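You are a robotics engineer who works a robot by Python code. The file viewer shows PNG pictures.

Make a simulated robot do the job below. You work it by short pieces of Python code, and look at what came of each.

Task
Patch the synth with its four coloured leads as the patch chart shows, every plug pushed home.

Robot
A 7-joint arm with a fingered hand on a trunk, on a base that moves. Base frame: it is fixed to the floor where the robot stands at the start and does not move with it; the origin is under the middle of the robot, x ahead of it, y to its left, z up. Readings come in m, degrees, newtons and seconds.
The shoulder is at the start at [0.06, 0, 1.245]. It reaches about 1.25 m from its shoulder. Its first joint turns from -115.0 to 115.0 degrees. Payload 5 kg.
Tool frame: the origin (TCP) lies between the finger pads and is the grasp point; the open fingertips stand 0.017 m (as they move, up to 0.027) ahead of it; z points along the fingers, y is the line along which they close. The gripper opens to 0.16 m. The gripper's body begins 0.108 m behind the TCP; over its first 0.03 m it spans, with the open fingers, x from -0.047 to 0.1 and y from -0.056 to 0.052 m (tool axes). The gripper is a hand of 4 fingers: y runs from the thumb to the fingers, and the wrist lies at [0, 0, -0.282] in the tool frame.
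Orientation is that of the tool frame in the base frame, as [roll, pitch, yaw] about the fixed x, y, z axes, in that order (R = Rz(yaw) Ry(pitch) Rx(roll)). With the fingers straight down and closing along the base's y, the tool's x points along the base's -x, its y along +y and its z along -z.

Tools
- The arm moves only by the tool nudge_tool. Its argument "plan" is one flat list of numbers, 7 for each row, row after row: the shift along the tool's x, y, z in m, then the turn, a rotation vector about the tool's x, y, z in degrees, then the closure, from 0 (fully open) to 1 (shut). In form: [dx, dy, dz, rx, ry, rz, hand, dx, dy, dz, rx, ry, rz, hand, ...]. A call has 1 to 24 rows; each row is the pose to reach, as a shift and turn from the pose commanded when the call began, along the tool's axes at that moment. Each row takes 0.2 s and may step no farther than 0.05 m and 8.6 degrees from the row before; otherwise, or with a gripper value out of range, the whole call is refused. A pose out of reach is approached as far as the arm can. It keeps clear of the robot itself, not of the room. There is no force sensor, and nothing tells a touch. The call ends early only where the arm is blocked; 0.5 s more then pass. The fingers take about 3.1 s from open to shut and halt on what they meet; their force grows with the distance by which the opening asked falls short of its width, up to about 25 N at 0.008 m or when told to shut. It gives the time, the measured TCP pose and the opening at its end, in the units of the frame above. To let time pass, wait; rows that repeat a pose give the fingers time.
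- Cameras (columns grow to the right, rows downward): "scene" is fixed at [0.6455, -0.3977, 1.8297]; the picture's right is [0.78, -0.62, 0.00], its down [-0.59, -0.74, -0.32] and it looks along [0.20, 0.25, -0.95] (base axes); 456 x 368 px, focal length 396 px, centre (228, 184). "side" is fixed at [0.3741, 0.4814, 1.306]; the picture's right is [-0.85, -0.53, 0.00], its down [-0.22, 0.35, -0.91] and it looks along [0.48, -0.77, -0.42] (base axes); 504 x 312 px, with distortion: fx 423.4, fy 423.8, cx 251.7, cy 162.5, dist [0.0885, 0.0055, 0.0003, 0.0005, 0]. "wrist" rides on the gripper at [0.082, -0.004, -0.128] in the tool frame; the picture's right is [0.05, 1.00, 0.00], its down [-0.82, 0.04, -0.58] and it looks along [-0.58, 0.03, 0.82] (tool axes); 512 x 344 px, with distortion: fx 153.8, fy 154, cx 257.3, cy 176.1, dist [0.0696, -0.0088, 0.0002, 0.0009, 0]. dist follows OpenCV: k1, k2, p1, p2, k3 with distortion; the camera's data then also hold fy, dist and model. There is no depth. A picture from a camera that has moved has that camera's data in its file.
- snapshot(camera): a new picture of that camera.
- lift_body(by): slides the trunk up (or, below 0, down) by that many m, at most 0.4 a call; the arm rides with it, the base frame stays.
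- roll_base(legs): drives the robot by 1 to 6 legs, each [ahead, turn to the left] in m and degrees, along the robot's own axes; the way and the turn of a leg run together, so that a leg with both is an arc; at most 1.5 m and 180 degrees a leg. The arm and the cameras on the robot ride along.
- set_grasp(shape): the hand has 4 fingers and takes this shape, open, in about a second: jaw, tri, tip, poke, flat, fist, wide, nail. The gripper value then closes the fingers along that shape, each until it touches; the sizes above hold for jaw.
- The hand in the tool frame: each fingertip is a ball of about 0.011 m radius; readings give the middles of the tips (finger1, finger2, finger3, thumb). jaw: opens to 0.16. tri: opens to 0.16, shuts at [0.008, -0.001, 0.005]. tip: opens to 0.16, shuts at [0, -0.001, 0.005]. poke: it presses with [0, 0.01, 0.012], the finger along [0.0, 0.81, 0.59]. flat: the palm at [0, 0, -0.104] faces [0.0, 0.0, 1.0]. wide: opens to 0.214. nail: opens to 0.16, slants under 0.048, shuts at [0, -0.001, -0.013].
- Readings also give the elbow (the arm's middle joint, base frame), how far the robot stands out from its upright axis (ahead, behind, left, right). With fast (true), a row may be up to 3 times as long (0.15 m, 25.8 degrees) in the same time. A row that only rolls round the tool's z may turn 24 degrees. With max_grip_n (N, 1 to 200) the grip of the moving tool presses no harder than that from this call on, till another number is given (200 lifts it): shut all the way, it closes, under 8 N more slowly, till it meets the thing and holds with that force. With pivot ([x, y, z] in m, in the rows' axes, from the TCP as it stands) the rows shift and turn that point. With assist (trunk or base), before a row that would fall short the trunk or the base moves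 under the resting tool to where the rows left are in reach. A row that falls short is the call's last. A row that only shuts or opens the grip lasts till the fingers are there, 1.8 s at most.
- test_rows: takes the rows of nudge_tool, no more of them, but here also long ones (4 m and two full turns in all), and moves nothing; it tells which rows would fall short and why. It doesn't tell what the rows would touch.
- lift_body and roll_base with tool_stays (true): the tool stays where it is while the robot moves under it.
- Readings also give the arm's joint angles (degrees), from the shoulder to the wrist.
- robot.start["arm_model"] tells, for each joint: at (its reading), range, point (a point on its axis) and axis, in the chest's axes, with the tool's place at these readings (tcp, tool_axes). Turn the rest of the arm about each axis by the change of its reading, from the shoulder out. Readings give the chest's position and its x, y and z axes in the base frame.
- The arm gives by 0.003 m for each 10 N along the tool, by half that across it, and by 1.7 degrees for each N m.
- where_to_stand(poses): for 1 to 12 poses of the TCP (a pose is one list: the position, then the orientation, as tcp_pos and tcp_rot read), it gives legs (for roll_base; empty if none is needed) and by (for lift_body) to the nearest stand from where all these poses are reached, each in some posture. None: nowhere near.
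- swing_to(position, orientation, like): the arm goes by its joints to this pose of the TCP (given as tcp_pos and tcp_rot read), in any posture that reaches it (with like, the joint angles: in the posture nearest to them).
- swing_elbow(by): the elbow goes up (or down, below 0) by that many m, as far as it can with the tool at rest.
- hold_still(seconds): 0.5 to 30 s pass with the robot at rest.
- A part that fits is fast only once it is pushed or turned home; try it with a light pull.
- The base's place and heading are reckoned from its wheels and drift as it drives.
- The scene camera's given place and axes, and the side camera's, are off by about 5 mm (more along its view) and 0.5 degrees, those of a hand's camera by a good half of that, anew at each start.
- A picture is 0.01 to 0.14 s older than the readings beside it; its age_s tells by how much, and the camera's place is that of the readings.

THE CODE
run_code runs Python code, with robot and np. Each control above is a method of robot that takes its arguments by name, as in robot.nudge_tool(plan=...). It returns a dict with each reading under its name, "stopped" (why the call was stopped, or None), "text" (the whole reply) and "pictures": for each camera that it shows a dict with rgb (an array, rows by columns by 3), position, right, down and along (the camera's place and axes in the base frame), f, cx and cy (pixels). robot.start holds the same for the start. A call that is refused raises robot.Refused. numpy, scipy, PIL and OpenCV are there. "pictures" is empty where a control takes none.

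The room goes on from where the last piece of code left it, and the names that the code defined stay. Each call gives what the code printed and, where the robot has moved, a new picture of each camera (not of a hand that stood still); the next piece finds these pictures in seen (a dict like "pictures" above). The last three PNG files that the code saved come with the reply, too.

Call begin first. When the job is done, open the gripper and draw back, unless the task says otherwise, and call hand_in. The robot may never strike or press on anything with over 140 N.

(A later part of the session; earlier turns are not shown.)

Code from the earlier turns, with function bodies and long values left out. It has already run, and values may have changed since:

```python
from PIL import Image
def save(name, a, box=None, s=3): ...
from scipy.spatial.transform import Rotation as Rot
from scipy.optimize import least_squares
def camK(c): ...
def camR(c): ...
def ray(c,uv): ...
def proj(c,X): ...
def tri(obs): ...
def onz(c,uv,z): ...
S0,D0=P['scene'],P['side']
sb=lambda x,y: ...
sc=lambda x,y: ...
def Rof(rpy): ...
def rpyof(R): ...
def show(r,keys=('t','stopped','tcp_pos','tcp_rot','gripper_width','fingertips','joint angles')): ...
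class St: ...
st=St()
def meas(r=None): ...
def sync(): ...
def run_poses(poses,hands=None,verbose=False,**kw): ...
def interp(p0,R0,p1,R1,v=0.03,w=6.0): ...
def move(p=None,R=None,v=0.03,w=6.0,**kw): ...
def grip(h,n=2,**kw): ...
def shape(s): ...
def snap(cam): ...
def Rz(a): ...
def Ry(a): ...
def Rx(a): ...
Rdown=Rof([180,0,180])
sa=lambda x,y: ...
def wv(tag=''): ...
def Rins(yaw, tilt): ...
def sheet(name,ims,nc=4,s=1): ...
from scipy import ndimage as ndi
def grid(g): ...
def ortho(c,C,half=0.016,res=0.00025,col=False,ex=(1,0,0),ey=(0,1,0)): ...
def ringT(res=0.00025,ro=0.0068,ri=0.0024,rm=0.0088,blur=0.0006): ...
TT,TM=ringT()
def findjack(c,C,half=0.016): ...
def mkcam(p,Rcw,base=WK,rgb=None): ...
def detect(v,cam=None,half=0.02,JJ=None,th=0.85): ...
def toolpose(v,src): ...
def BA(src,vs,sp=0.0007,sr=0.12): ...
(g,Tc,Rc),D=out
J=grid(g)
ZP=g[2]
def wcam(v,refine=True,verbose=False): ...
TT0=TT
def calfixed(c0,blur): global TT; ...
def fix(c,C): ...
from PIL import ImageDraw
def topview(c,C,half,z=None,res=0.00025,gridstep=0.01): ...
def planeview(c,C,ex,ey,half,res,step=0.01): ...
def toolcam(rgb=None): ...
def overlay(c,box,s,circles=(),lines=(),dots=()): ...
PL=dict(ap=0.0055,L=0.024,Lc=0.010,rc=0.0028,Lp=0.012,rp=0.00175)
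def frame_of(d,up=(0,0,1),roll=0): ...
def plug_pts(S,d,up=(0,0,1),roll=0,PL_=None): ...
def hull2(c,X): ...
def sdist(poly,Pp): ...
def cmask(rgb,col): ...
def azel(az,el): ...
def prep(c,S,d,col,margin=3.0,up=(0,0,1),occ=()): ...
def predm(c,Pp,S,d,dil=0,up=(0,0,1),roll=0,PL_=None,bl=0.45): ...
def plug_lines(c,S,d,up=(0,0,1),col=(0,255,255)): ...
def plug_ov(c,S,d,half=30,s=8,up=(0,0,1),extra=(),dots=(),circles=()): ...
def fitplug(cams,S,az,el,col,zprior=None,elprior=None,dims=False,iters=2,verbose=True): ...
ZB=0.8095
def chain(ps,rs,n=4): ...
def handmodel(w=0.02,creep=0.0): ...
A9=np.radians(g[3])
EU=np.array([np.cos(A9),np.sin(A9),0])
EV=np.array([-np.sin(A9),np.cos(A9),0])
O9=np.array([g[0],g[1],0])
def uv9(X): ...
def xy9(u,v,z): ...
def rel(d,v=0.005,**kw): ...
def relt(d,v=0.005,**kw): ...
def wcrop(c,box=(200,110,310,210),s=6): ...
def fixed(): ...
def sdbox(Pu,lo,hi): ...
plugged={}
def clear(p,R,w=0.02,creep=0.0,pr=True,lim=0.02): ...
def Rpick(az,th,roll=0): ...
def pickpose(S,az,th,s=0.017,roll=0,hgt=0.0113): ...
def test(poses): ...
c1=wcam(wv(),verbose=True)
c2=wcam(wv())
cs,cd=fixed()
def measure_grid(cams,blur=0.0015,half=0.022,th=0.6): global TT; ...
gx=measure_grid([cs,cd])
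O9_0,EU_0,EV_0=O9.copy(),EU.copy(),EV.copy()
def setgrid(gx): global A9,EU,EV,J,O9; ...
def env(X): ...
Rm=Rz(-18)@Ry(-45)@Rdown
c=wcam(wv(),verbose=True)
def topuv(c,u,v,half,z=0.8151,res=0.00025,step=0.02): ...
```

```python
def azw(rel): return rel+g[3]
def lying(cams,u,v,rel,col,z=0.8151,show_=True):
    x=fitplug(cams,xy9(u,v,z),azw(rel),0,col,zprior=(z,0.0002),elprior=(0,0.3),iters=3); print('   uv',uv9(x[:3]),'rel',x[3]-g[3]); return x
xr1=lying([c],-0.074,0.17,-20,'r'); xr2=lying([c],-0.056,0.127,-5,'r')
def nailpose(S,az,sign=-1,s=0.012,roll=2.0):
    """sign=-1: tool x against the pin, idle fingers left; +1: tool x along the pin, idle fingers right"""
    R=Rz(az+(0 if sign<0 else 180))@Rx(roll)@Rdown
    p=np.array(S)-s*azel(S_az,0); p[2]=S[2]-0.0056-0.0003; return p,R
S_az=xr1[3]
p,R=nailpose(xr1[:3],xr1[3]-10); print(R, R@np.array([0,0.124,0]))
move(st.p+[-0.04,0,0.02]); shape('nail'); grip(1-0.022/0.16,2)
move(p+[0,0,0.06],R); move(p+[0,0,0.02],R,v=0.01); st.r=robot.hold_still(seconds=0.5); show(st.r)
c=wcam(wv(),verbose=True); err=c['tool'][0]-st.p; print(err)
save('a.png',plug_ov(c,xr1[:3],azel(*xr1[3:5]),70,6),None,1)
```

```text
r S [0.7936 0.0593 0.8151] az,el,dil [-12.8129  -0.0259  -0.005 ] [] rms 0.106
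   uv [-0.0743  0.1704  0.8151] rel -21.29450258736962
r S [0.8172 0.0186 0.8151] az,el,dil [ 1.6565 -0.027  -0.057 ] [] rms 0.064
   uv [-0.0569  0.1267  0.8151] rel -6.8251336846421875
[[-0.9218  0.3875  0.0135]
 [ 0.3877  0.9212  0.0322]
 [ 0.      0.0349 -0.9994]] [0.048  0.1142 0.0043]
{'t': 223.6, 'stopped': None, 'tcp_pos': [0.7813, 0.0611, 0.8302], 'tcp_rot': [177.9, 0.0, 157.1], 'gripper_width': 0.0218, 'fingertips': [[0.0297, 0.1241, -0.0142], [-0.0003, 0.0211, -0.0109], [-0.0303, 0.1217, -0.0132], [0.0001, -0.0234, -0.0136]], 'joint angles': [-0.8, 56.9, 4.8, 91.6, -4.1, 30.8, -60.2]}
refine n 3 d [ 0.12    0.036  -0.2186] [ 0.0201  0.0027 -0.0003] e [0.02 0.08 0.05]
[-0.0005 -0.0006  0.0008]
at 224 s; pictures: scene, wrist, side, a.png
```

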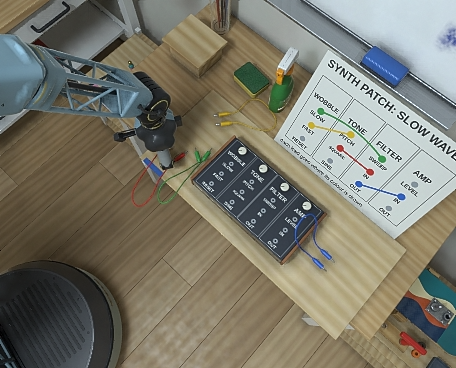

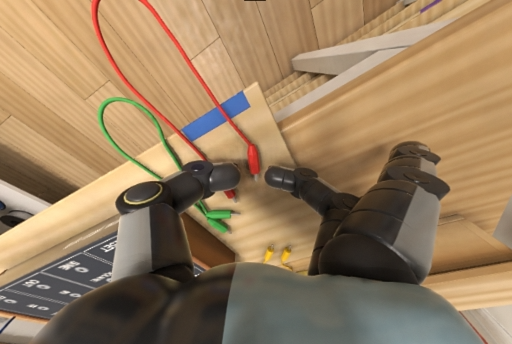

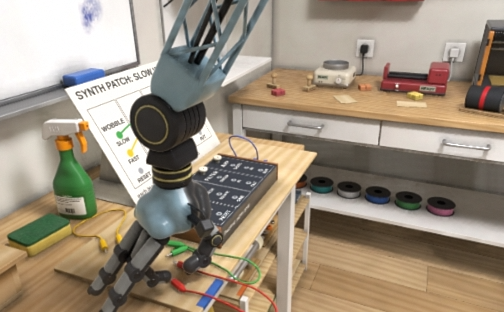

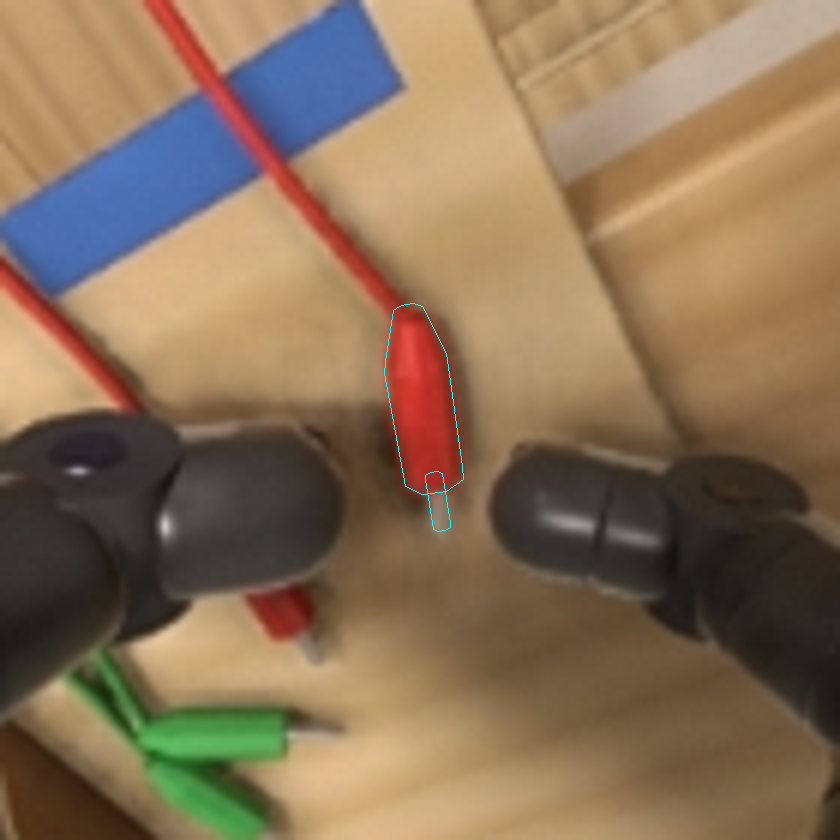

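```python
move(p-err,R,v=0.004); show(st.r); c1=wcam(wv(),verbose=True); print(c1['tool'][0]-p)
grip(1.0,1,max_grip_n=5); show(st.r); c2=wcam(wv())
rel([0,0,0.04],0.008); st.r=robot.hold_still(seconds=1.0); show(st.r); c3=wcam(wv())
sheet('a.png',[wcrop(c,(200,120,310,220)) for c in (c1,c2,c3)],3)
```

```text
{'t': 225.2, 'stopped': None, 'tcp_pos': [0.7821, 0.0617, 0.8097], 'tcp_rot': [178.2, -0.1, 157.1], 'gripper_width': 0.0218, 'fingertips': [[0.0297, 0.1241, -0.0142], [-0.0003, 0.0211, -0.0109], [-0.0303, 0.1217, -0.0132], [0.0001, -0.0234, -0.0136]], 'joint angles': [-0.9, 58.9, 4.7, 90.8, -4.3, 29.7, -60.1]}
refine n 1 d [ 0.1737  0.2693 -0.5911] [0.041  0.0108 0.017 ] e [0.03]
[ 0.0003 -0.0005 -0.0003]
{'t': 226.8, 'stopped': None, 'tcp_pos': [0.7821, 0.0619, 0.8097], 'tcp_rot': [178.2, -0.1, 157.1], 'gripper_width': 0.0039, 'fingertips': [[0.03, 0.1177, -0.0089], [-0.0009, 0.0107, -0.0111], [-0.0301, 0.119, -0.0092], [0.0, -0.0153, -0.0144]], 'joint angles': [-0.9, 58.9, 4.7, 90.8, -4.3, 29.7, -60.1]}
{'t': 229.7, 'stopped': None, 'tcp_pos': [0.782, 0.0621, 0.8497], 'tcp_rot': [178.0, -0.1, 157.2], 'gripper_width': 0.0034, 'fingertips': [[0.0299, 0.0997, 0.0017], [0.0001, 0.0104, -0.0123], [-0.0289, 0.1004, 0.0015], [0.0, -0.0153, -0.0144]], 'joint angles': [-1.3, 55.2, 4.1, 92.1, -2.9, 31.9, -61.1]}
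at 230 s; pictures: scene, wrist, side, a.png
```

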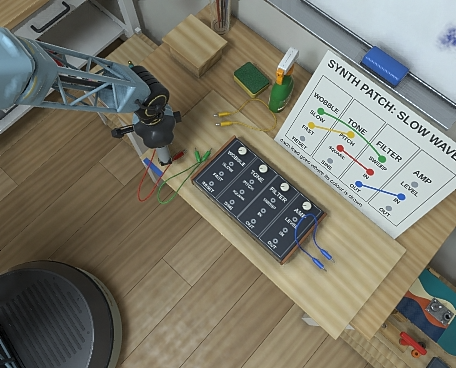

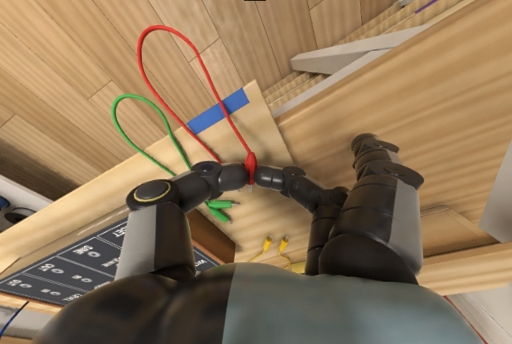

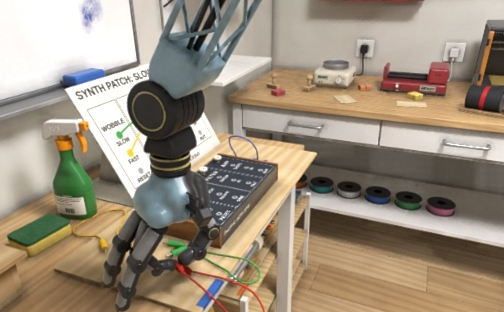

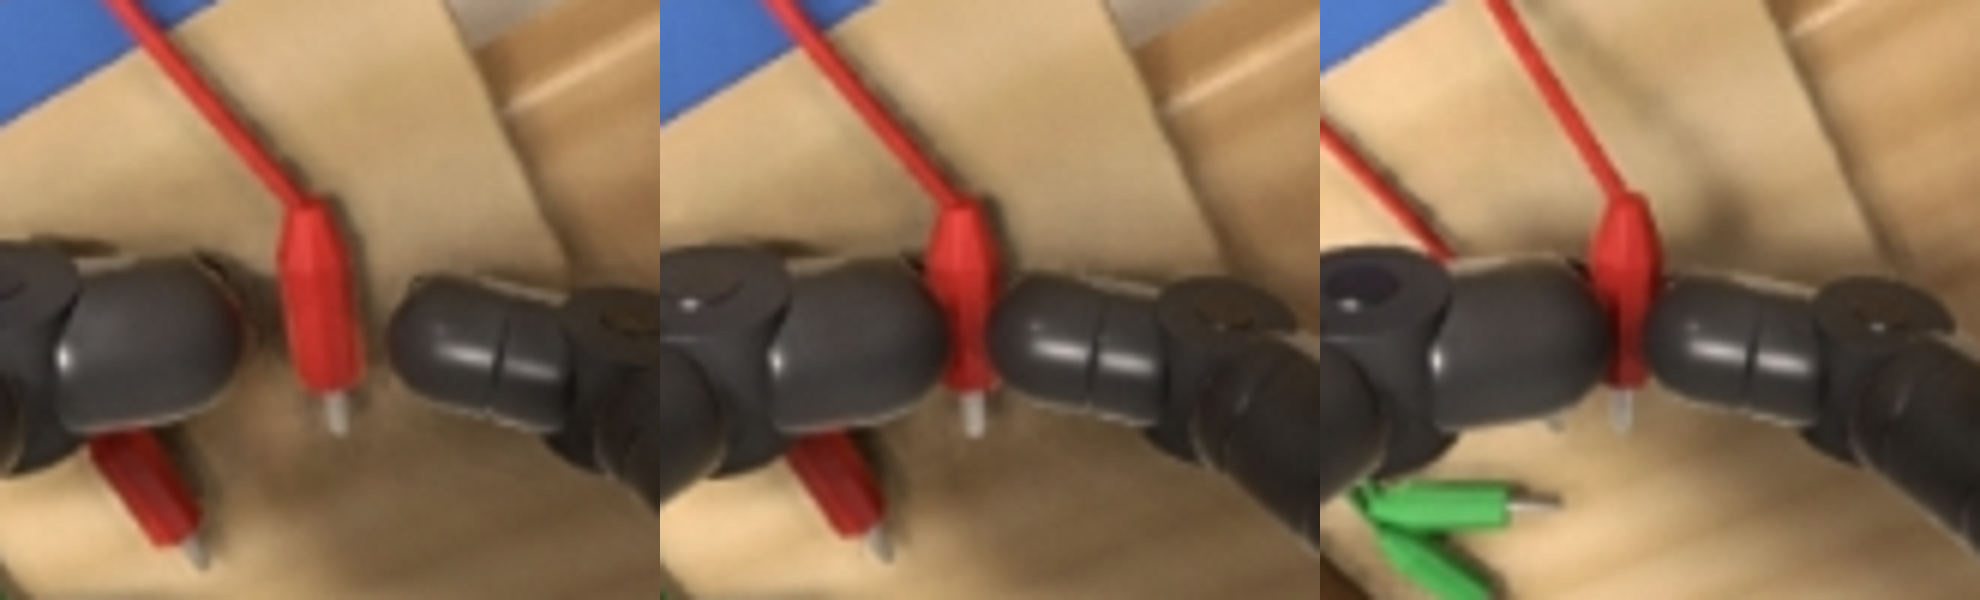

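```python
move(xy9(-0.02,0.19,0.93),Rz(8)@Rdown,v=0.015); s1=snap('side')
move(xy9(-0.02,0.19,1.05),v=0.015); s2=snap('side')
move(xy9(-0.04,0.17,1.17),v=0.015); s3=snap('side')
move(xy9(-0.05,0.17,1.26),v=0.015); st.r=robot.hold_still(seconds=2); s4=snap('side'); show(st.r)
sheet('a.png',[s['rgb'][:,:330] for s in (s1,s2,s3,s4)],4,1.4)
```

```text
{'t': 240.9, 'stopped': None, 'tcp_pos': [0.8182, 0.0624, 1.2611], 'tcp_rot': [-179.7, 0.0, -171.9], 'gripper_width': 0.0035, 'fingertips': [[0.0299, 0.0997, 0.0017], [0.0001, 0.0104, -0.0123], [-0.0289, 0.1004, 0.0015], [0.0, -0.0153, -0.0144]], 'joint angles': [4.7, 33.6, 15.2, 74.6, -8.9, 73.0, -87.3]}
at 241 s; pictures: scene, wrist, side, a.png
```

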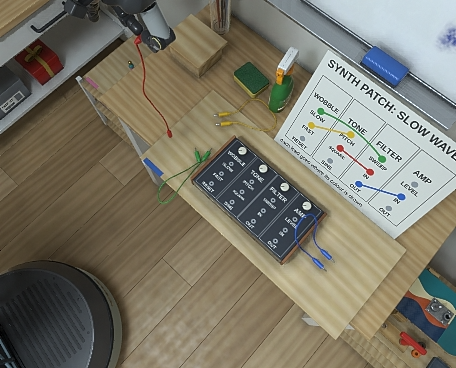

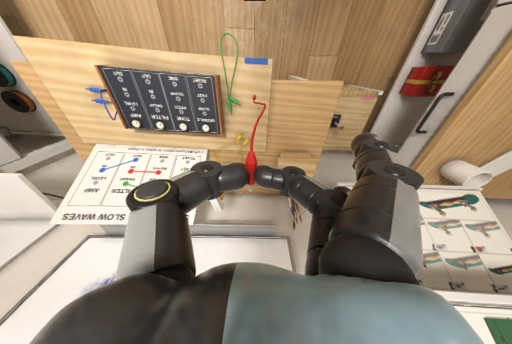

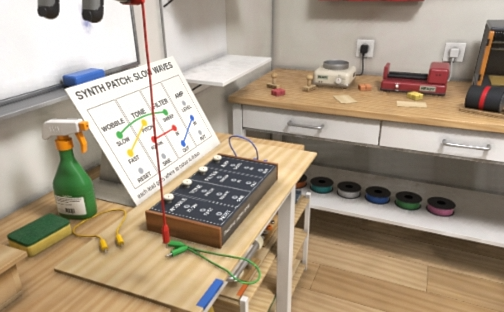

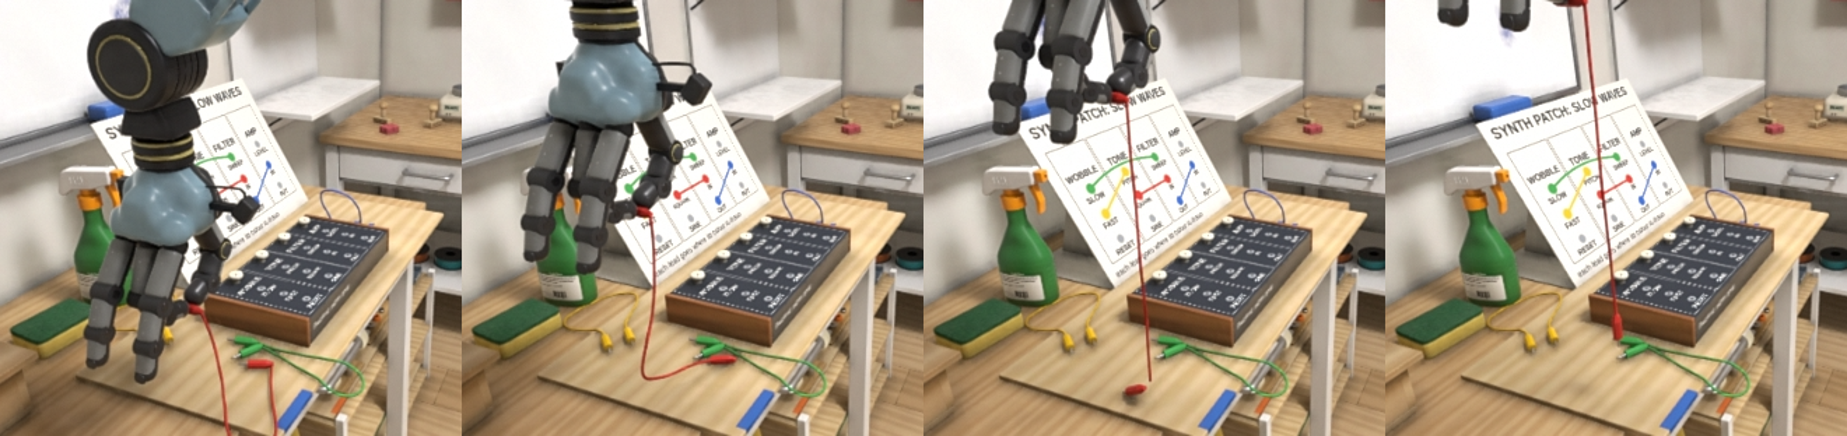

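```python
NS=16
def plug_pts(S,d,up=(0,0,1),roll=0,PL_=None):
    q=PL_ or PL; d,a,b=frame_of(d,up,roll); t=(np.arange(NS)+0.5)*2*np.pi/NS; ring=(np.cos(t)[:,None]*a+np.sin(t)[:,None]*b)*1.055
    body=np.r_[S+ring*q['ap'],S-d*q['L']+ring*q['ap'],S-d*(q['L']+q['Lc'])+ring*q['rc']]
    pin=np.r_[S+ring*q['rp']*0.95,S+d*q['Lp']+ring*q['rp']*0.95]
    return body,pin,None
def prep(c,S,d,col,margin=3.0,up=(0,0,1),occ=()):
    body,pin,_=plug_pts(S,d,up); h=hull2(c,body); H,Wd=c['rgb'].shape[:2]
    x0,y0=np.maximum(np.floor(h.min(0)-margin-1),0).astype(int); x1,y1=np.minimum(np.ceil(h.max(0)+margin+1),[Wd-1,H-1]).astype(int)
    U,V=np.meshgrid(np.arange(x0,x1+1),np.arange(y0,y1+1)); Pp=np.c_[U.ravel(),V.ravel()].astype(float); k=sdist(h,Pp)<margin
    for C,r in list(occ)+list(c.get('occ',[])):
        C=np.array(C,float); v=C-c['position']; D=np.linalg.norm(v); v/=D
        if v@c['along']<0.2: continue
        a=np.cross(v,[0.3,0.5,0.8]); a/=np.linalg.norm(a); b=np.cross(v,a); t=np.linspace(0,2*np.pi,20)[:-1,None]
        k&=sdist(hull2(c,C+r*(np.cos(t)*a+np.sin(t)*b)),Pp)>0.7
    Pp=Pp[k]; m=cmask(c['rgb'],col)[Pp[:,1].astype(int),Pp[:,0].astype(int)]
    # pixels beside the tail may show the cable: do not count colour there against the model
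    tl=proj(c,S-d*0.035); rr=0.005*c['f']/np.linalg.norm(S-c['position'])+1.0
    k=~((np.linalg.norm(Pp-tl,axis=1)<rr)&(sdist(h,Pp)>-0.5))
    return Pp[k],m[k]
def predm(c,Pp,S,d,dil=0,up=(0,0,1),roll=0,PL_=None,bl=0.45):
    sd=sdist(hull2(c,plug_pts(S,d,up,roll,PL_)[0]),Pp)
    return 1/(1+np.exp(np.clip((sd-dil)/bl,-30,30)))
def fitp(cams,S,d,col,dprior=None,extra=None,iters=3,verbose=True,m0=5.0):
    """free fit of shoulder S and direction d; dprior=(d0,deg)"""
    S=np.array(S,float); d=np.array(d,float); d/=np.linalg.norm(d); dil=np.zeros(len(cams))
    for it in range(iters):
        _,e1,e2=frame_of(d); data=[prep(c,S,d,col,m0 if it==0 else 2.5) for c in cams]; bl=1.0 if (it==0 and iters>2) else 0.45
        def un(y):
            dd=d+0.05*(y[3]*e1+y[4]*e2); dd/=np.linalg.norm(dd); return S+y[:3]*0.001+0.014*(dd-d),dd,dil+y[5:]*0.3
        def f(y):
            S2,d2,dl=un(y); r=[predm(c,Pp,S2,d2,dl[i],bl=bl)-m for i,(c,(Pp,m)) in enumerate(zip(cams,data))]; r.append(dl/0.5)
            if dprior is not None: r.append(np.cross(d2,dprior[0])/np.radians(dprior[1])*0.15)
            if extra is not None: r.append(np.array(extra(S2,d2))*0.15)
            return np.concatenate(r)
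        s=least_squares(f,np.zeros(5+len(cams)),loss='soft_l1',f_scale=0.3,jac='2-point',diff_step=None,max_nfev=25); S,d,dil=un(s.x)
    if verbose: print(col,'S',S,'uv',uv9(S),'d',d,'dil',dil.round(2),'rms',np.sqrt((s.fun**2).mean()).round(3))
    return S,d
DOWN=np.array([0,0,-1.])
def blob(c,col,near,rad=25):
    m=cmask(c['rgb'],col); m=ndi.uniform_filter(m,3); U,V=np.meshgrid(np.arange(m.shape[1]),np.arange(m.shape[0])); m=m*(np.hypot(U-near[0],V-near[1])<rad)
    m=ndi.gaussian_filter(m,1.5); i,j=np.unravel_index(m.argmax(),m.shape); return np.array([j,i],float)
cs,cd=fixed(); X,e=tri([(cs,blob(cs,'r',(169,134),8)),(cd,blob(cd,'r',(166,235),10))]); print(X,e)
S,d=fitp([cs,cd],X+0.012*DOWN,DOWN,'r'); print('hang',st.p-S)
sheet('a.png',[plug_ov(c,S,d,20,12) for c in (cs,cd)],2)
```

```text
[0.8069 0.0517 0.9072] [array([ 0.1, -0.4]), array([0.6, 0.2])]
r S [0.8064 0.0528 0.8912] uv [-0.0626  0.1621  0.8912] d [-0.0083  0.004  -1.    ] dil [-0.42  0.14] rms 0.135
hang [0.0113 0.0096 0.3688]
at 241 s; pictures: a.png
```

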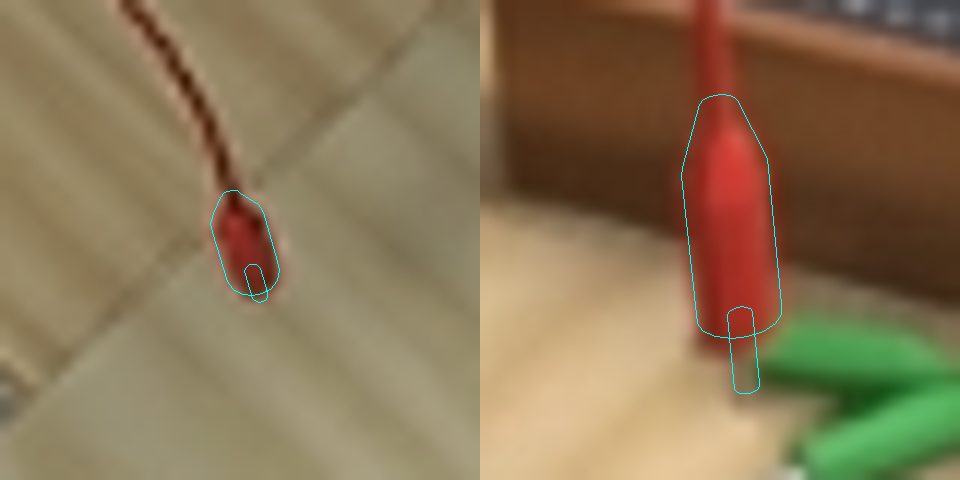

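```python
def smooth(p,R=None,n=None,v=0.01,**kw):
    p=np.array(p,float); R=st.R if R is None else R; p0,R0=st.p.copy(),st.R.copy(); rv=Rot.from_matrix(R0.T@R).as_rotvec()
    n=n or int(max(3,np.ceil(np.linalg.norm(p-p0)/v),np.ceil(np.degrees(np.linalg.norm(rv))/3.5)))
    ts=[(1-np.cos(np.pi*k/n))/2 for k in range(1,n+1)]
    return run_poses([(p0+(p-p0)*t,R0@Rot.from_rotvec(rv*t).as_matrix()) for t in ts],**kw)
hang=st.p-S; K=(1,1)
tgt=J[K]+[0,0,0.012+0.022]
smooth(tgt+hang,n=24); st.r=robot.hold_still(seconds=3); show(st.r)
hist=[]
for i in range(3):
    cs,cd=fixed(); S,d=fitp([cs,cd],st.p-hang,DOWN,'r',dprior=(DOWN,3)); print('tip-jack',(S+0.012*d-J[K])*1000); st.r=robot.hold_still(seconds=0.7)
ring=lambda C,r:(C+r*np.c_[np.cos(np.linspace(0,2*np.pi,25)),np.sin(np.linspace(0,2*np.pi,25)),np.zeros(25)],(255,255,0))
sheet('a.png',[plug_ov(c,S,d,22,14,extra=[ring(J[K],0.006)]) for c in (cs,cd)],2)
```

```text
{'t': 249.0, 'stopped': None, 'tcp_pos': [0.8754, -0.1673, 1.2585], 'tcp_rot': [-179.7, 0.0, -171.9], 'gripper_width': 0.0035, 'fingertips': [[0.0299, 0.0997, 0.0017], [0.0001, 0.0104, -0.0123], [-0.0289, 0.1004, 0.0015], [0.0, -0.0153, -0.0144]], 'joint angles': [18.0, 43.4, 13.3, 57.5, -9.4, 80.0, -104.6]}
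r S [ 0.8583 -0.1667  0.8863] uv [-0.0436 -0.0626  0.8863] d [ 0.0152  0.0576 -0.9982] dil [-0.12 -0.07] rms 0.078
tip-jack [-7.0262 11.1591 19.9772]
r S [ 0.8594 -0.1704  0.8859] uv [-0.043  -0.0665  0.8859] d [-0.004   0.0565 -0.9984] dil [-0.04 -0.06] rms 0.092
tip-jack [-6.1164  7.3738 19.6005]
r S [ 0.8598 -0.1708  0.8861] uv [-0.0427 -0.0669  0.8861] d [ 0.0321  0.0231 -0.9992] dil [-0.07 -0.04] rms 0.093
tip-jack [-5.297   6.6365 19.7333]
at 252 s; pictures: scene, wrist, side, a.png
```

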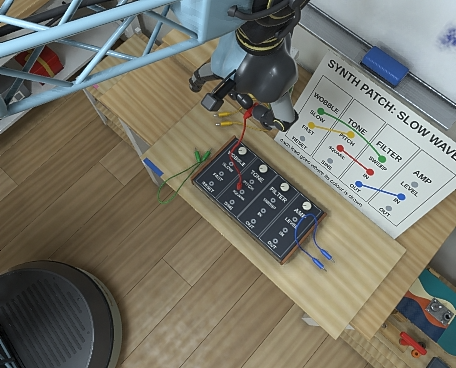

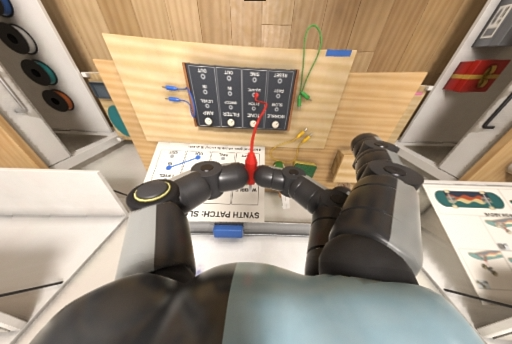

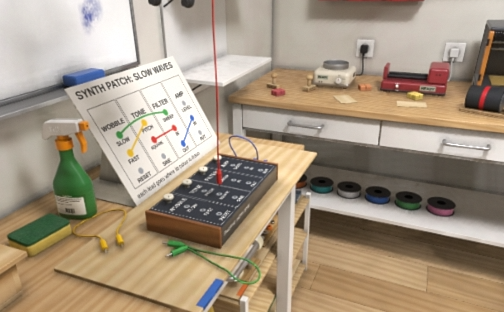

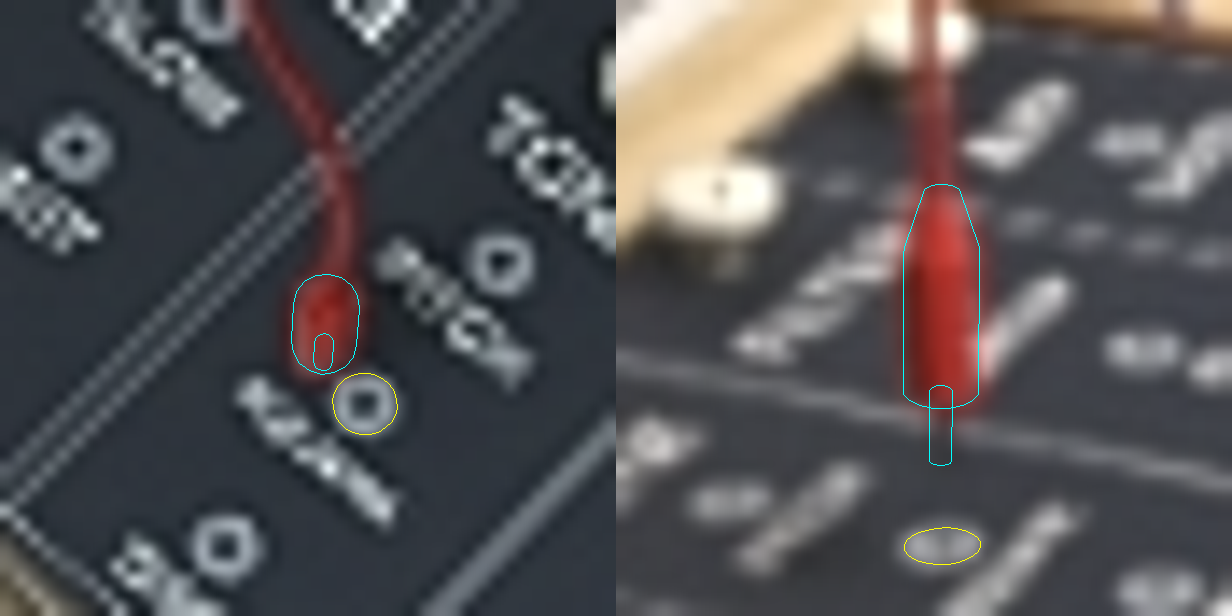

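```python
for i in range(6):
    st.r=robot.hold_still(seconds=2.3)
    cs,cd=fixed(); S,d=fitp([cs,cd],S,DOWN,'r',dprior=(DOWN,3),verbose=False); print(st.r['t'],'mid-jack',(S-0.012*d-J[K])*1000,d)
```

```text
254.0 mid-jack [-6.0271  6.0601 43.6652] [ 0.0217  0.0356 -0.9991]
256.3 mid-jack [-6.0427  6.0706 43.8133] [ 0.0229  0.0375 -0.999 ]
258.6 mid-jack [-5.9592  6.0156 43.7057] [ 0.025   0.0407 -0.9989]
260.9 mid-jack [-5.981   6.0042 43.783 ] [ 0.0241  0.0394 -0.9989]
263.2 mid-jack [-6.0391  6.079  43.689 ] [ 0.0232  0.0369 -0.999 ]
265.5 mid-jack [-6.0374  6.0564 43.7887] [ 0.0205  0.0336 -0.9992]
at 266 s; pictures: scene, wrist, side
```

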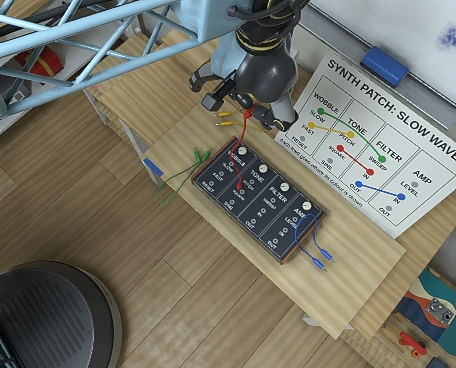

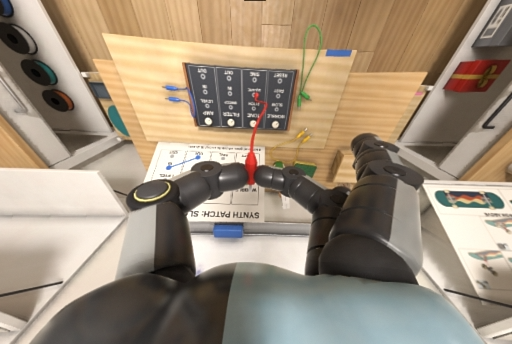

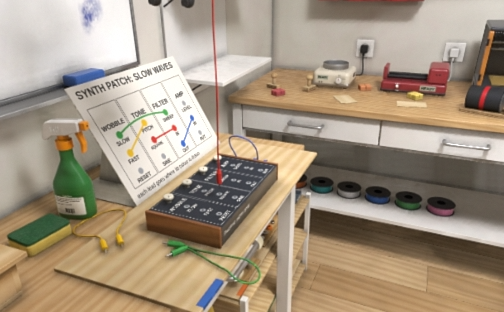

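```python
def aim(K,col,S,h,n=3,dp=1.0,wait=5):
    for i in range(n):
        cs,cd=fixed(); S,d=fitp([cs,cd],S,DOWN,col,dprior=(DOWN,dp),verbose=False); e=S+0.012*d-J[K]; print('tip-jack',e*1000,d)
        dv=-(e-[0,0,h])
        if np.linalg.norm(dv[:2])<0.0003 and abs(dv[2])<0.001: break
        if i==n-1: break
        smooth(st.p+dv,n=7); S=S+dv; st.r=robot.hold_still(seconds=wait)
    return S,d,cs,cd
S,d,cs,cd=aim(K,'r',S,0.005,4)
sheet('a.png',[plug_ov(c,S,d,16,18,extra=[ring(J[K],0.006)]) for c in (cs,cd)]+[plug_ov(c,S+[0,0,1e-9],d,16,18)*0+wcrop(c,tuple(int(v) for v in np.r_[proj(c,S-0.011*d)-16,(proj(c,S-0.011*d)-16).astype(int)+32]),18) for c in (cs,cd)],2)
```

```text
tip-jack [-5.6734  6.6209 19.7528] [ 0.0151  0.0244 -0.9996]
tip-jack [-0.4534 -4.5726  3.5326] [-0.0019 -0.0031 -1.    ]
tip-jack [ 0.6851 -3.5408  5.3118] [ 0.0035  0.0007 -1.    ]
tip-jack [ 0.9468 -0.9327  5.7044] [ 0.0022  0.0038 -1.    ]
at 286 s; pictures: scene, wrist, side, a.png
```

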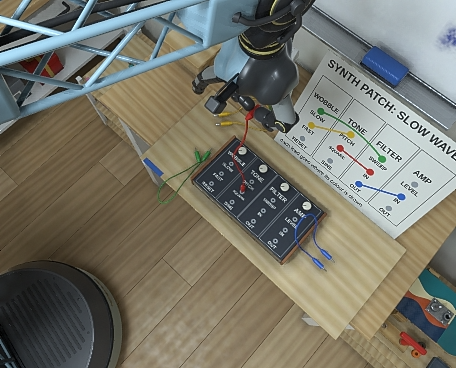

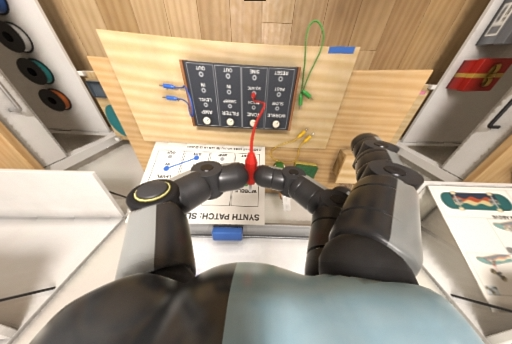

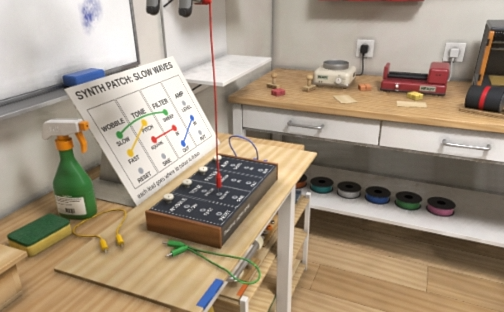

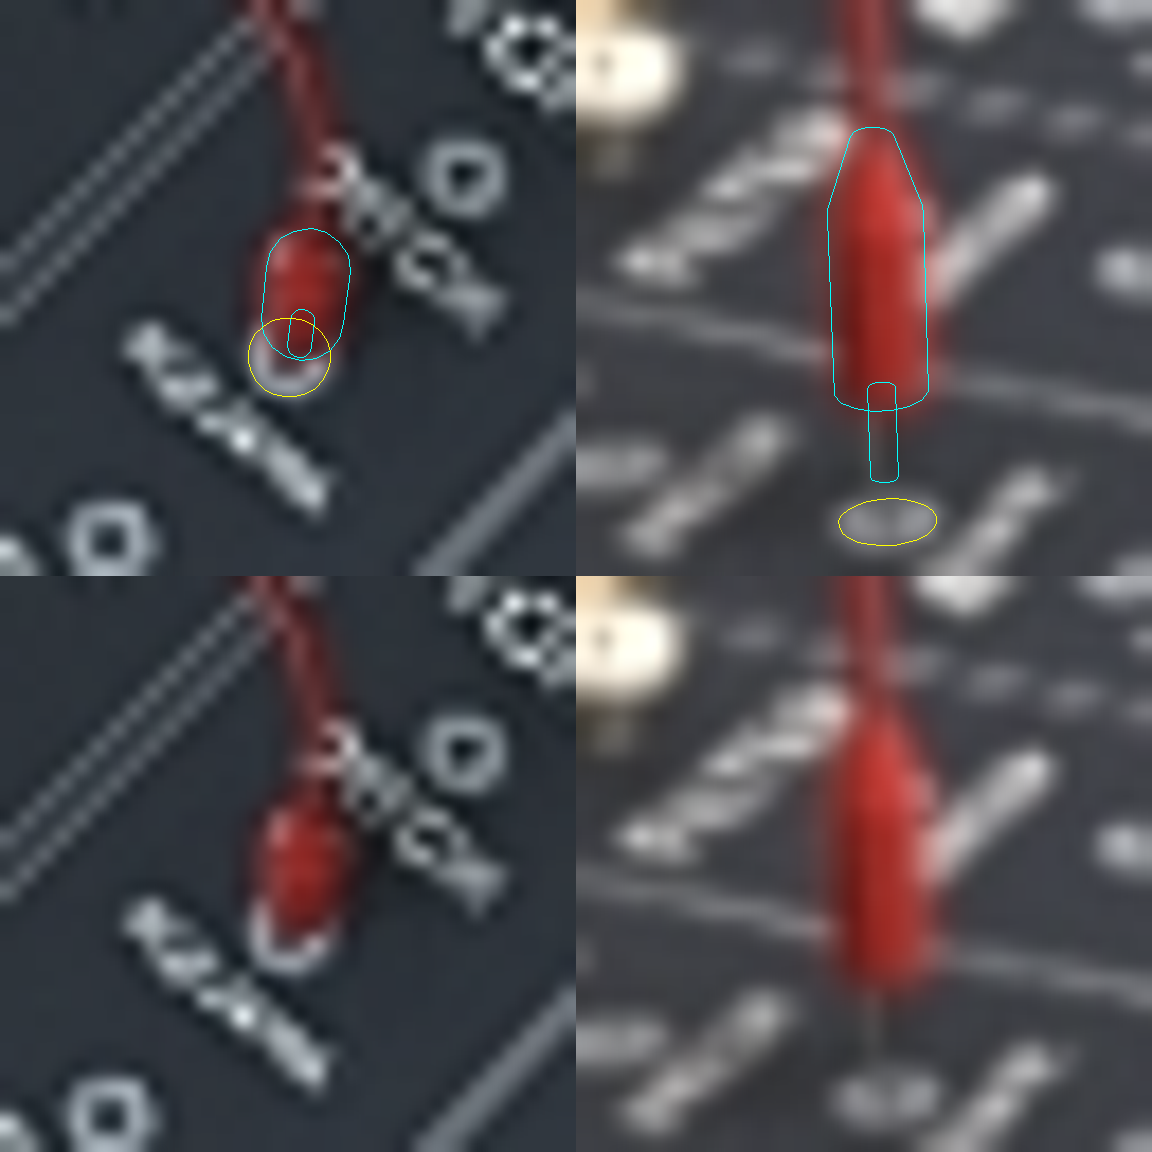

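```python
smooth(st.p+[-0.0008,0.0008,-0.002],n=5); st.r=robot.hold_still(seconds=4)
ims=[]
def look(col,S,dp=10):
    cs,cd=fixed(); S,d=fitp([cs,cd],S,DOWN,col,dprior=(DOWN,dp),verbose=False); print('tip-jack',(S+0.012*d-J[K])*1000,d,'tcp',st.r['tcp_pos'])
    u=proj(cd,J[K]+[0,0,0.02]).astype(int); u2=proj(cs,J[K]+[0,0,0.02]).astype(int)
    ims.append(np.concatenate([overlay(cd,(u[0]-18,u[1]-18,u[0]+18,u[1]+18),10),overlay(cs,(u2[0]-18,u2[1]-18,u2[0]+18,u2[1]+18),10)],0)); return S,d
S,d=look('r',S,1)
for i in range(4):
    rel([0,0,-0.003],0.0015); st.r=robot.hold_still(seconds=1.0); S,d=look('r',S-[0,0,0.002])
sheet('a.png',ims,5)
```

```text
tip-jack [ 0.8964 -0.9205  5.7787] [ 0.0003  0.0024 -1.    ] tcp [0.8804, -0.1661, 1.2426]
tip-jack [-0.7786  0.6505  0.4724] [-0.045  -0.0099 -0.9989] tcp [0.8805, -0.1656, 1.2385]
tip-jack [ 0.0493 -0.5222  0.1779] [-0.0341 -0.0509 -0.9981] tcp [0.8811, -0.1674, 1.2364]
tip-jack [ 0.7213 -0.6563 -0.3715] [-0.136  -0.0689 -0.9883] tcp [0.8806, -0.1659, 1.2337]
tip-jack [ 0.4955 -0.5916 -0.137 ] [-0.1559 -0.071  -0.9852] tcp [0.8803, -0.1655, 1.2306]
at 298 s; pictures: scene, wrist, side, a.png
```

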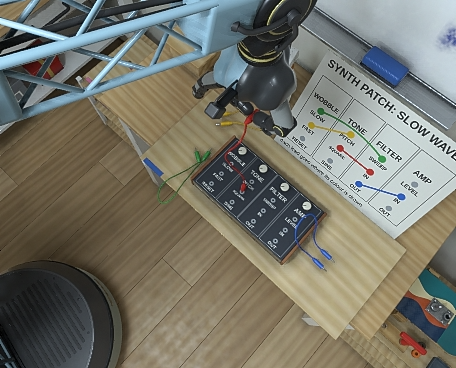

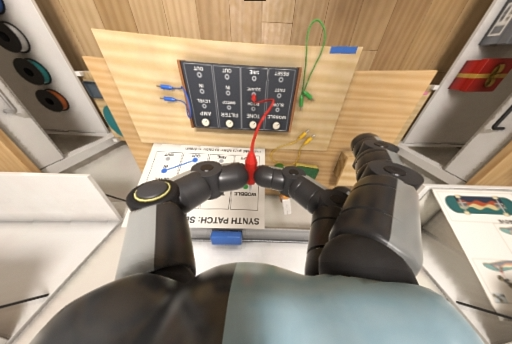

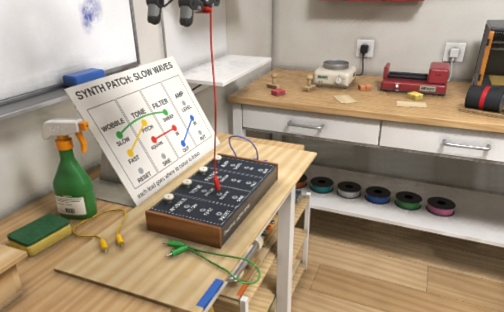

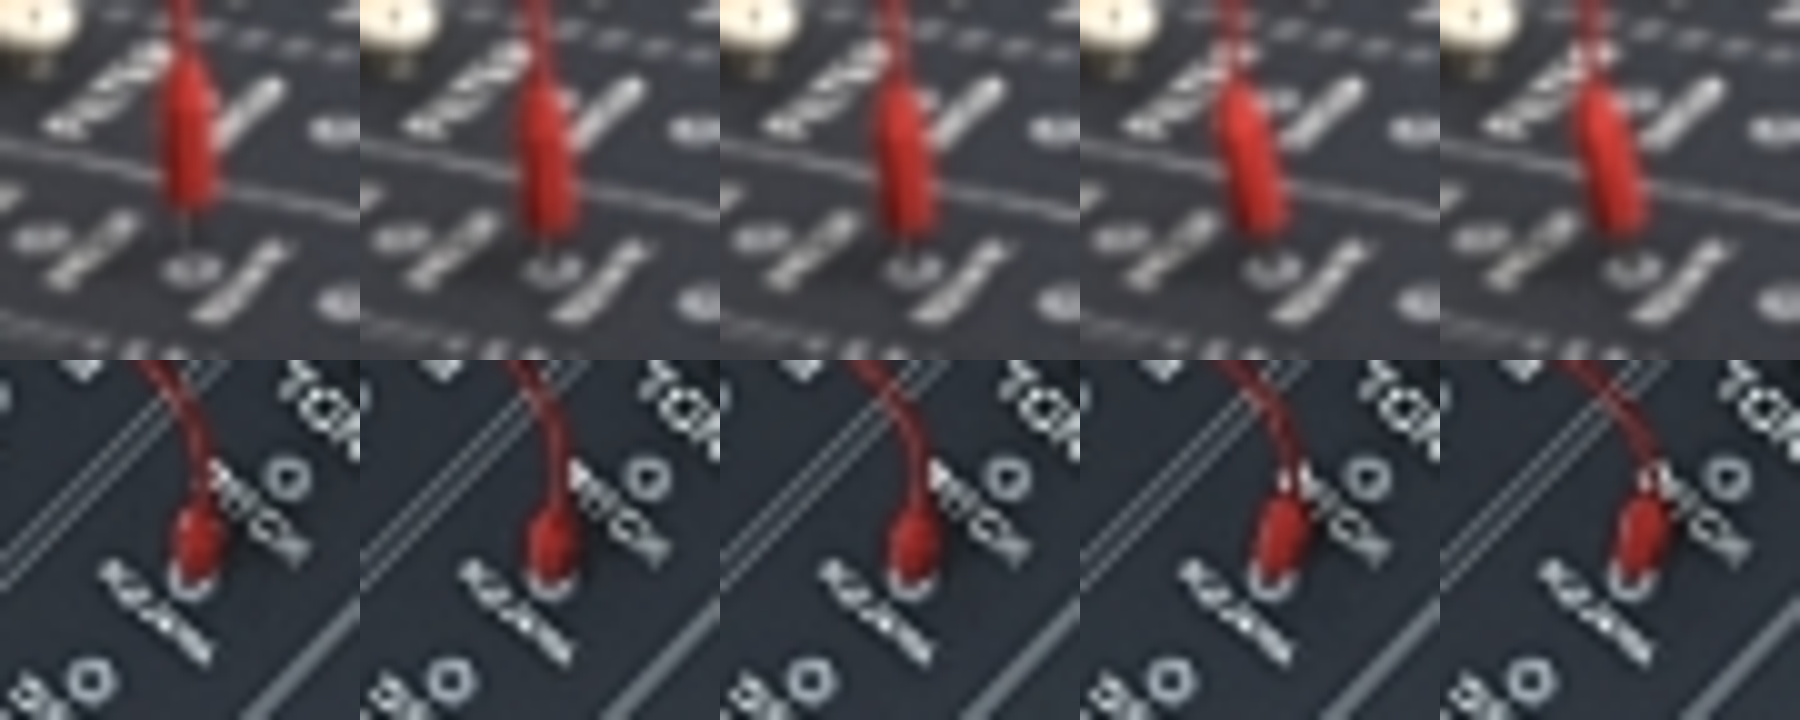

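```python
base=st.p.copy(); base[2]+=0.008   # about where the pin lands
log=[]; ims=[]
for dx,dy in [(0,0),(-1.5,0),(0,1.5),(1.5,0),(0,-1.5),(-1.5,1.5),(-3,0),(0,3),(4,0),(0,-4)]:
    smooth(base+[dx/1000,dy/1000,0.010],n=5); smooth(base+[dx/1000,dy/1000,0.005],n=3); st.r=robot.hold_still(seconds=3)
    smooth(base+[dx/1000,dy/1000,-0.005],n=6); st.r=robot.hold_still(seconds=1.0)
    print(dx,dy,end=' '); S,d=look('r',J[K]+[0,0,0.012]); log.append((S+0.012*d-J[K],d))
    if log[-1][0][2]<-0.003: break
sheet('a.png',[im[:360] for im in ims],5)
```

```text
0 0 tip-jack [-0.0096  0.0973  0.3618] [-0.0829 -0.1503 -0.9852] tcp [0.8813, -0.1666, 1.2324]
-1.5 0 tip-jack [-0.272  -0.1769  0.1785] [ 0.0254 -0.0643 -0.9976] tcp [0.8793, -0.1664, 1.2334]
0 1.5 tip-jack [0.1395 2.4485 1.776 ] [-0.2569  0.1802 -0.9495] tcp [0.8806, -0.1652, 1.2351]
1.5 0 tip-jack [2.3687 1.5792 2.3834] [-0.2525  0.275  -0.9277] tcp [0.8829, -0.1663, 1.2336]
0 -1.5 tip-jack [ 7.5656 -0.8965  1.7852] [-0.2227  0.1063 -0.9691] tcp [0.8815, -0.1685, 1.2335]
-1.5 1.5 tip-jack [-0.7677  0.7137  0.6057] [-0.113  -0.1476 -0.9826] tcp [0.88, -0.1649, 1.2333]
-3 0 tip-jack [ 0.4835 -0.3814 -0.0737] [-0.1405  0.0938 -0.9856] tcp [0.8787, -0.1664, 1.2342]
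0 3 tip-jack [0.7897 3.8873 2.0695] [-0.2944  0.1623 -0.9418] tcp [0.8812, -0.1627, 1.2344]
4 0 tip-jack [4.4001 2.0056 1.9659] [-0.2942  0.2376 -0.9257] tcp [0.8839, -0.1662, 1.2334]
0 -4 tip-jack [ 0.0773 -1.3459 -0.3575] [-0.0717  0.1103 -0.9913] tcp [0.8801, -0.1705, 1.2338]
at 381 s; pictures: scene, wrist, side, a.png
```

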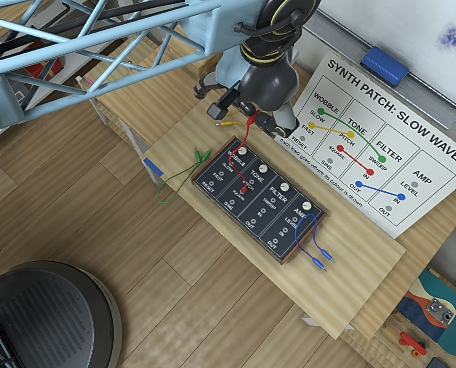

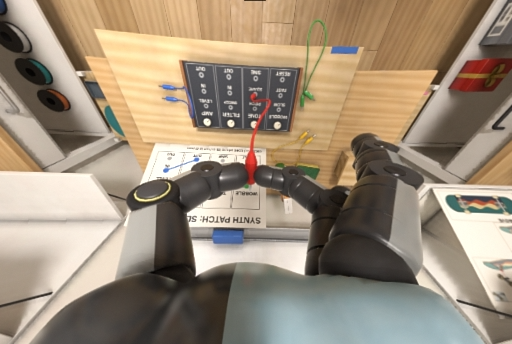

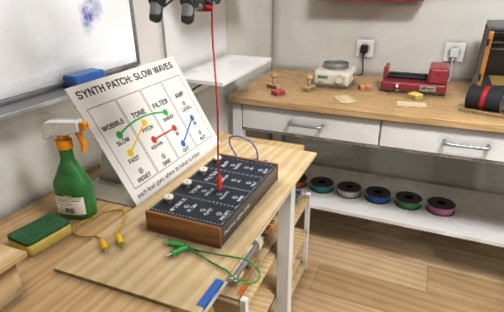

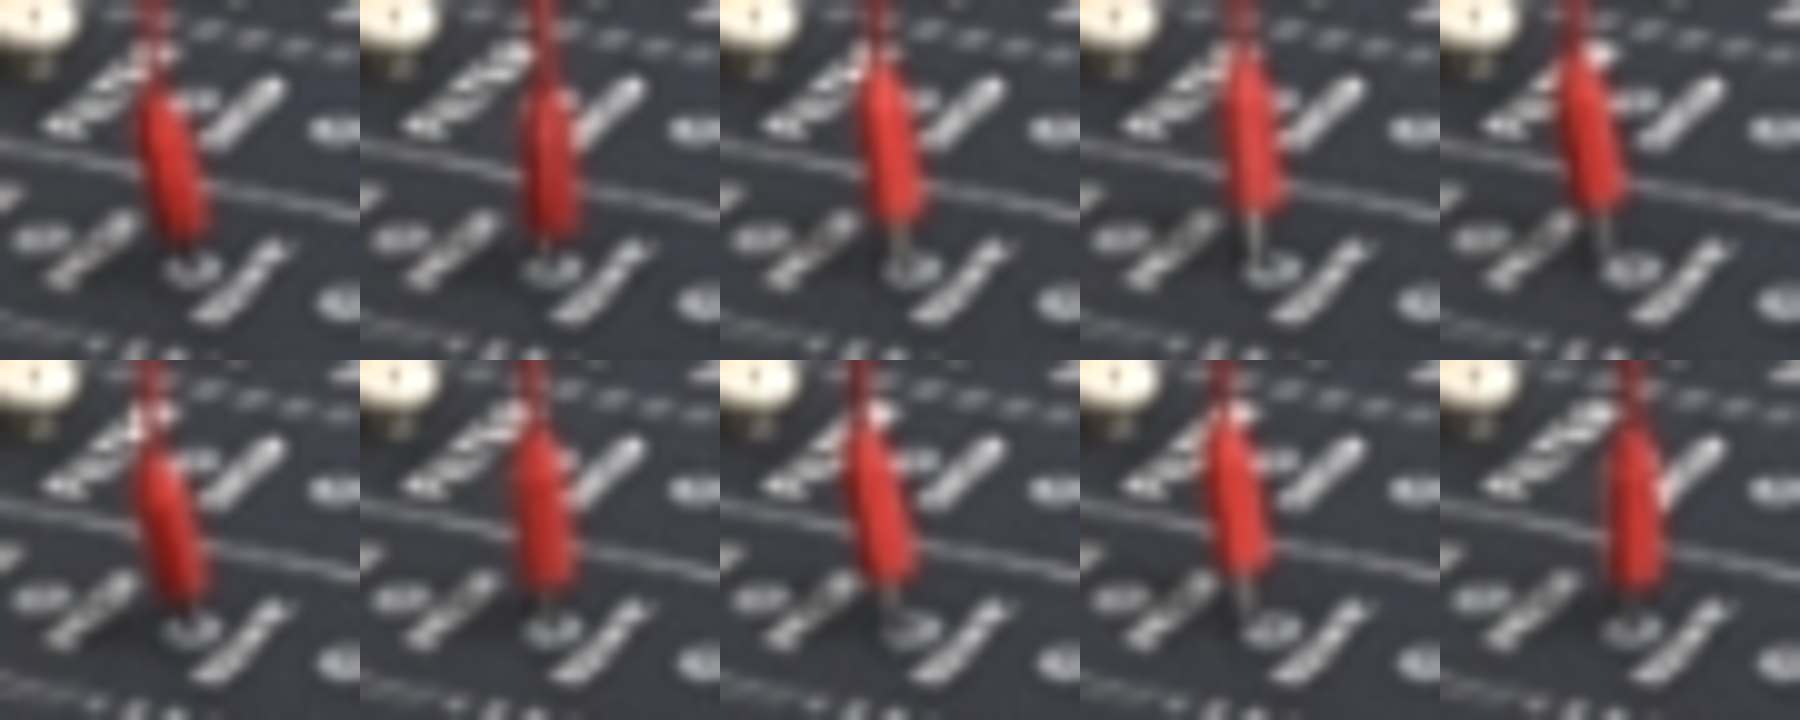

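```python
ims=[]; p_top=st.p.copy(); pivot=J[K]+[0,0,0.044]; Lh=np.linalg.norm(p_top-pivot); print(Lh)
dirh=-0.6*EU+0.8*EV
for ang,LL in [(8,0.325),(20,0.315),(35,0.30)]:
    a=np.radians(ang); smooth(pivot+LL*(np.cos(a)*np.array([0,0,1.])+np.sin(a)*dirh),v=0.007); st.r=robot.hold_still(seconds=1.0)
    S,d=look('r',S,30)
    if d[2]>-0.9: break
sheet('a.png',ims,5)
```

```text
0.3346491901892747
tip-jack [ 0.1541 -1.6775 -0.2746] [-0.0615  0.0865 -0.9944] tcp [0.8323, -0.147, 1.2216]
tip-jack [ 1.7493 -2.9707 -0.5868] [ 0.1602  0.0539 -0.9856] tcp [0.7885, -0.1023, 1.1951]
tip-jack [-1.1118  0.7504  1.1133] [ 0.2258  0.0685 -0.9718] tcp [0.7439, -0.0577, 1.1448]
at 391 s; pictures: scene, wrist, side, a.png
```

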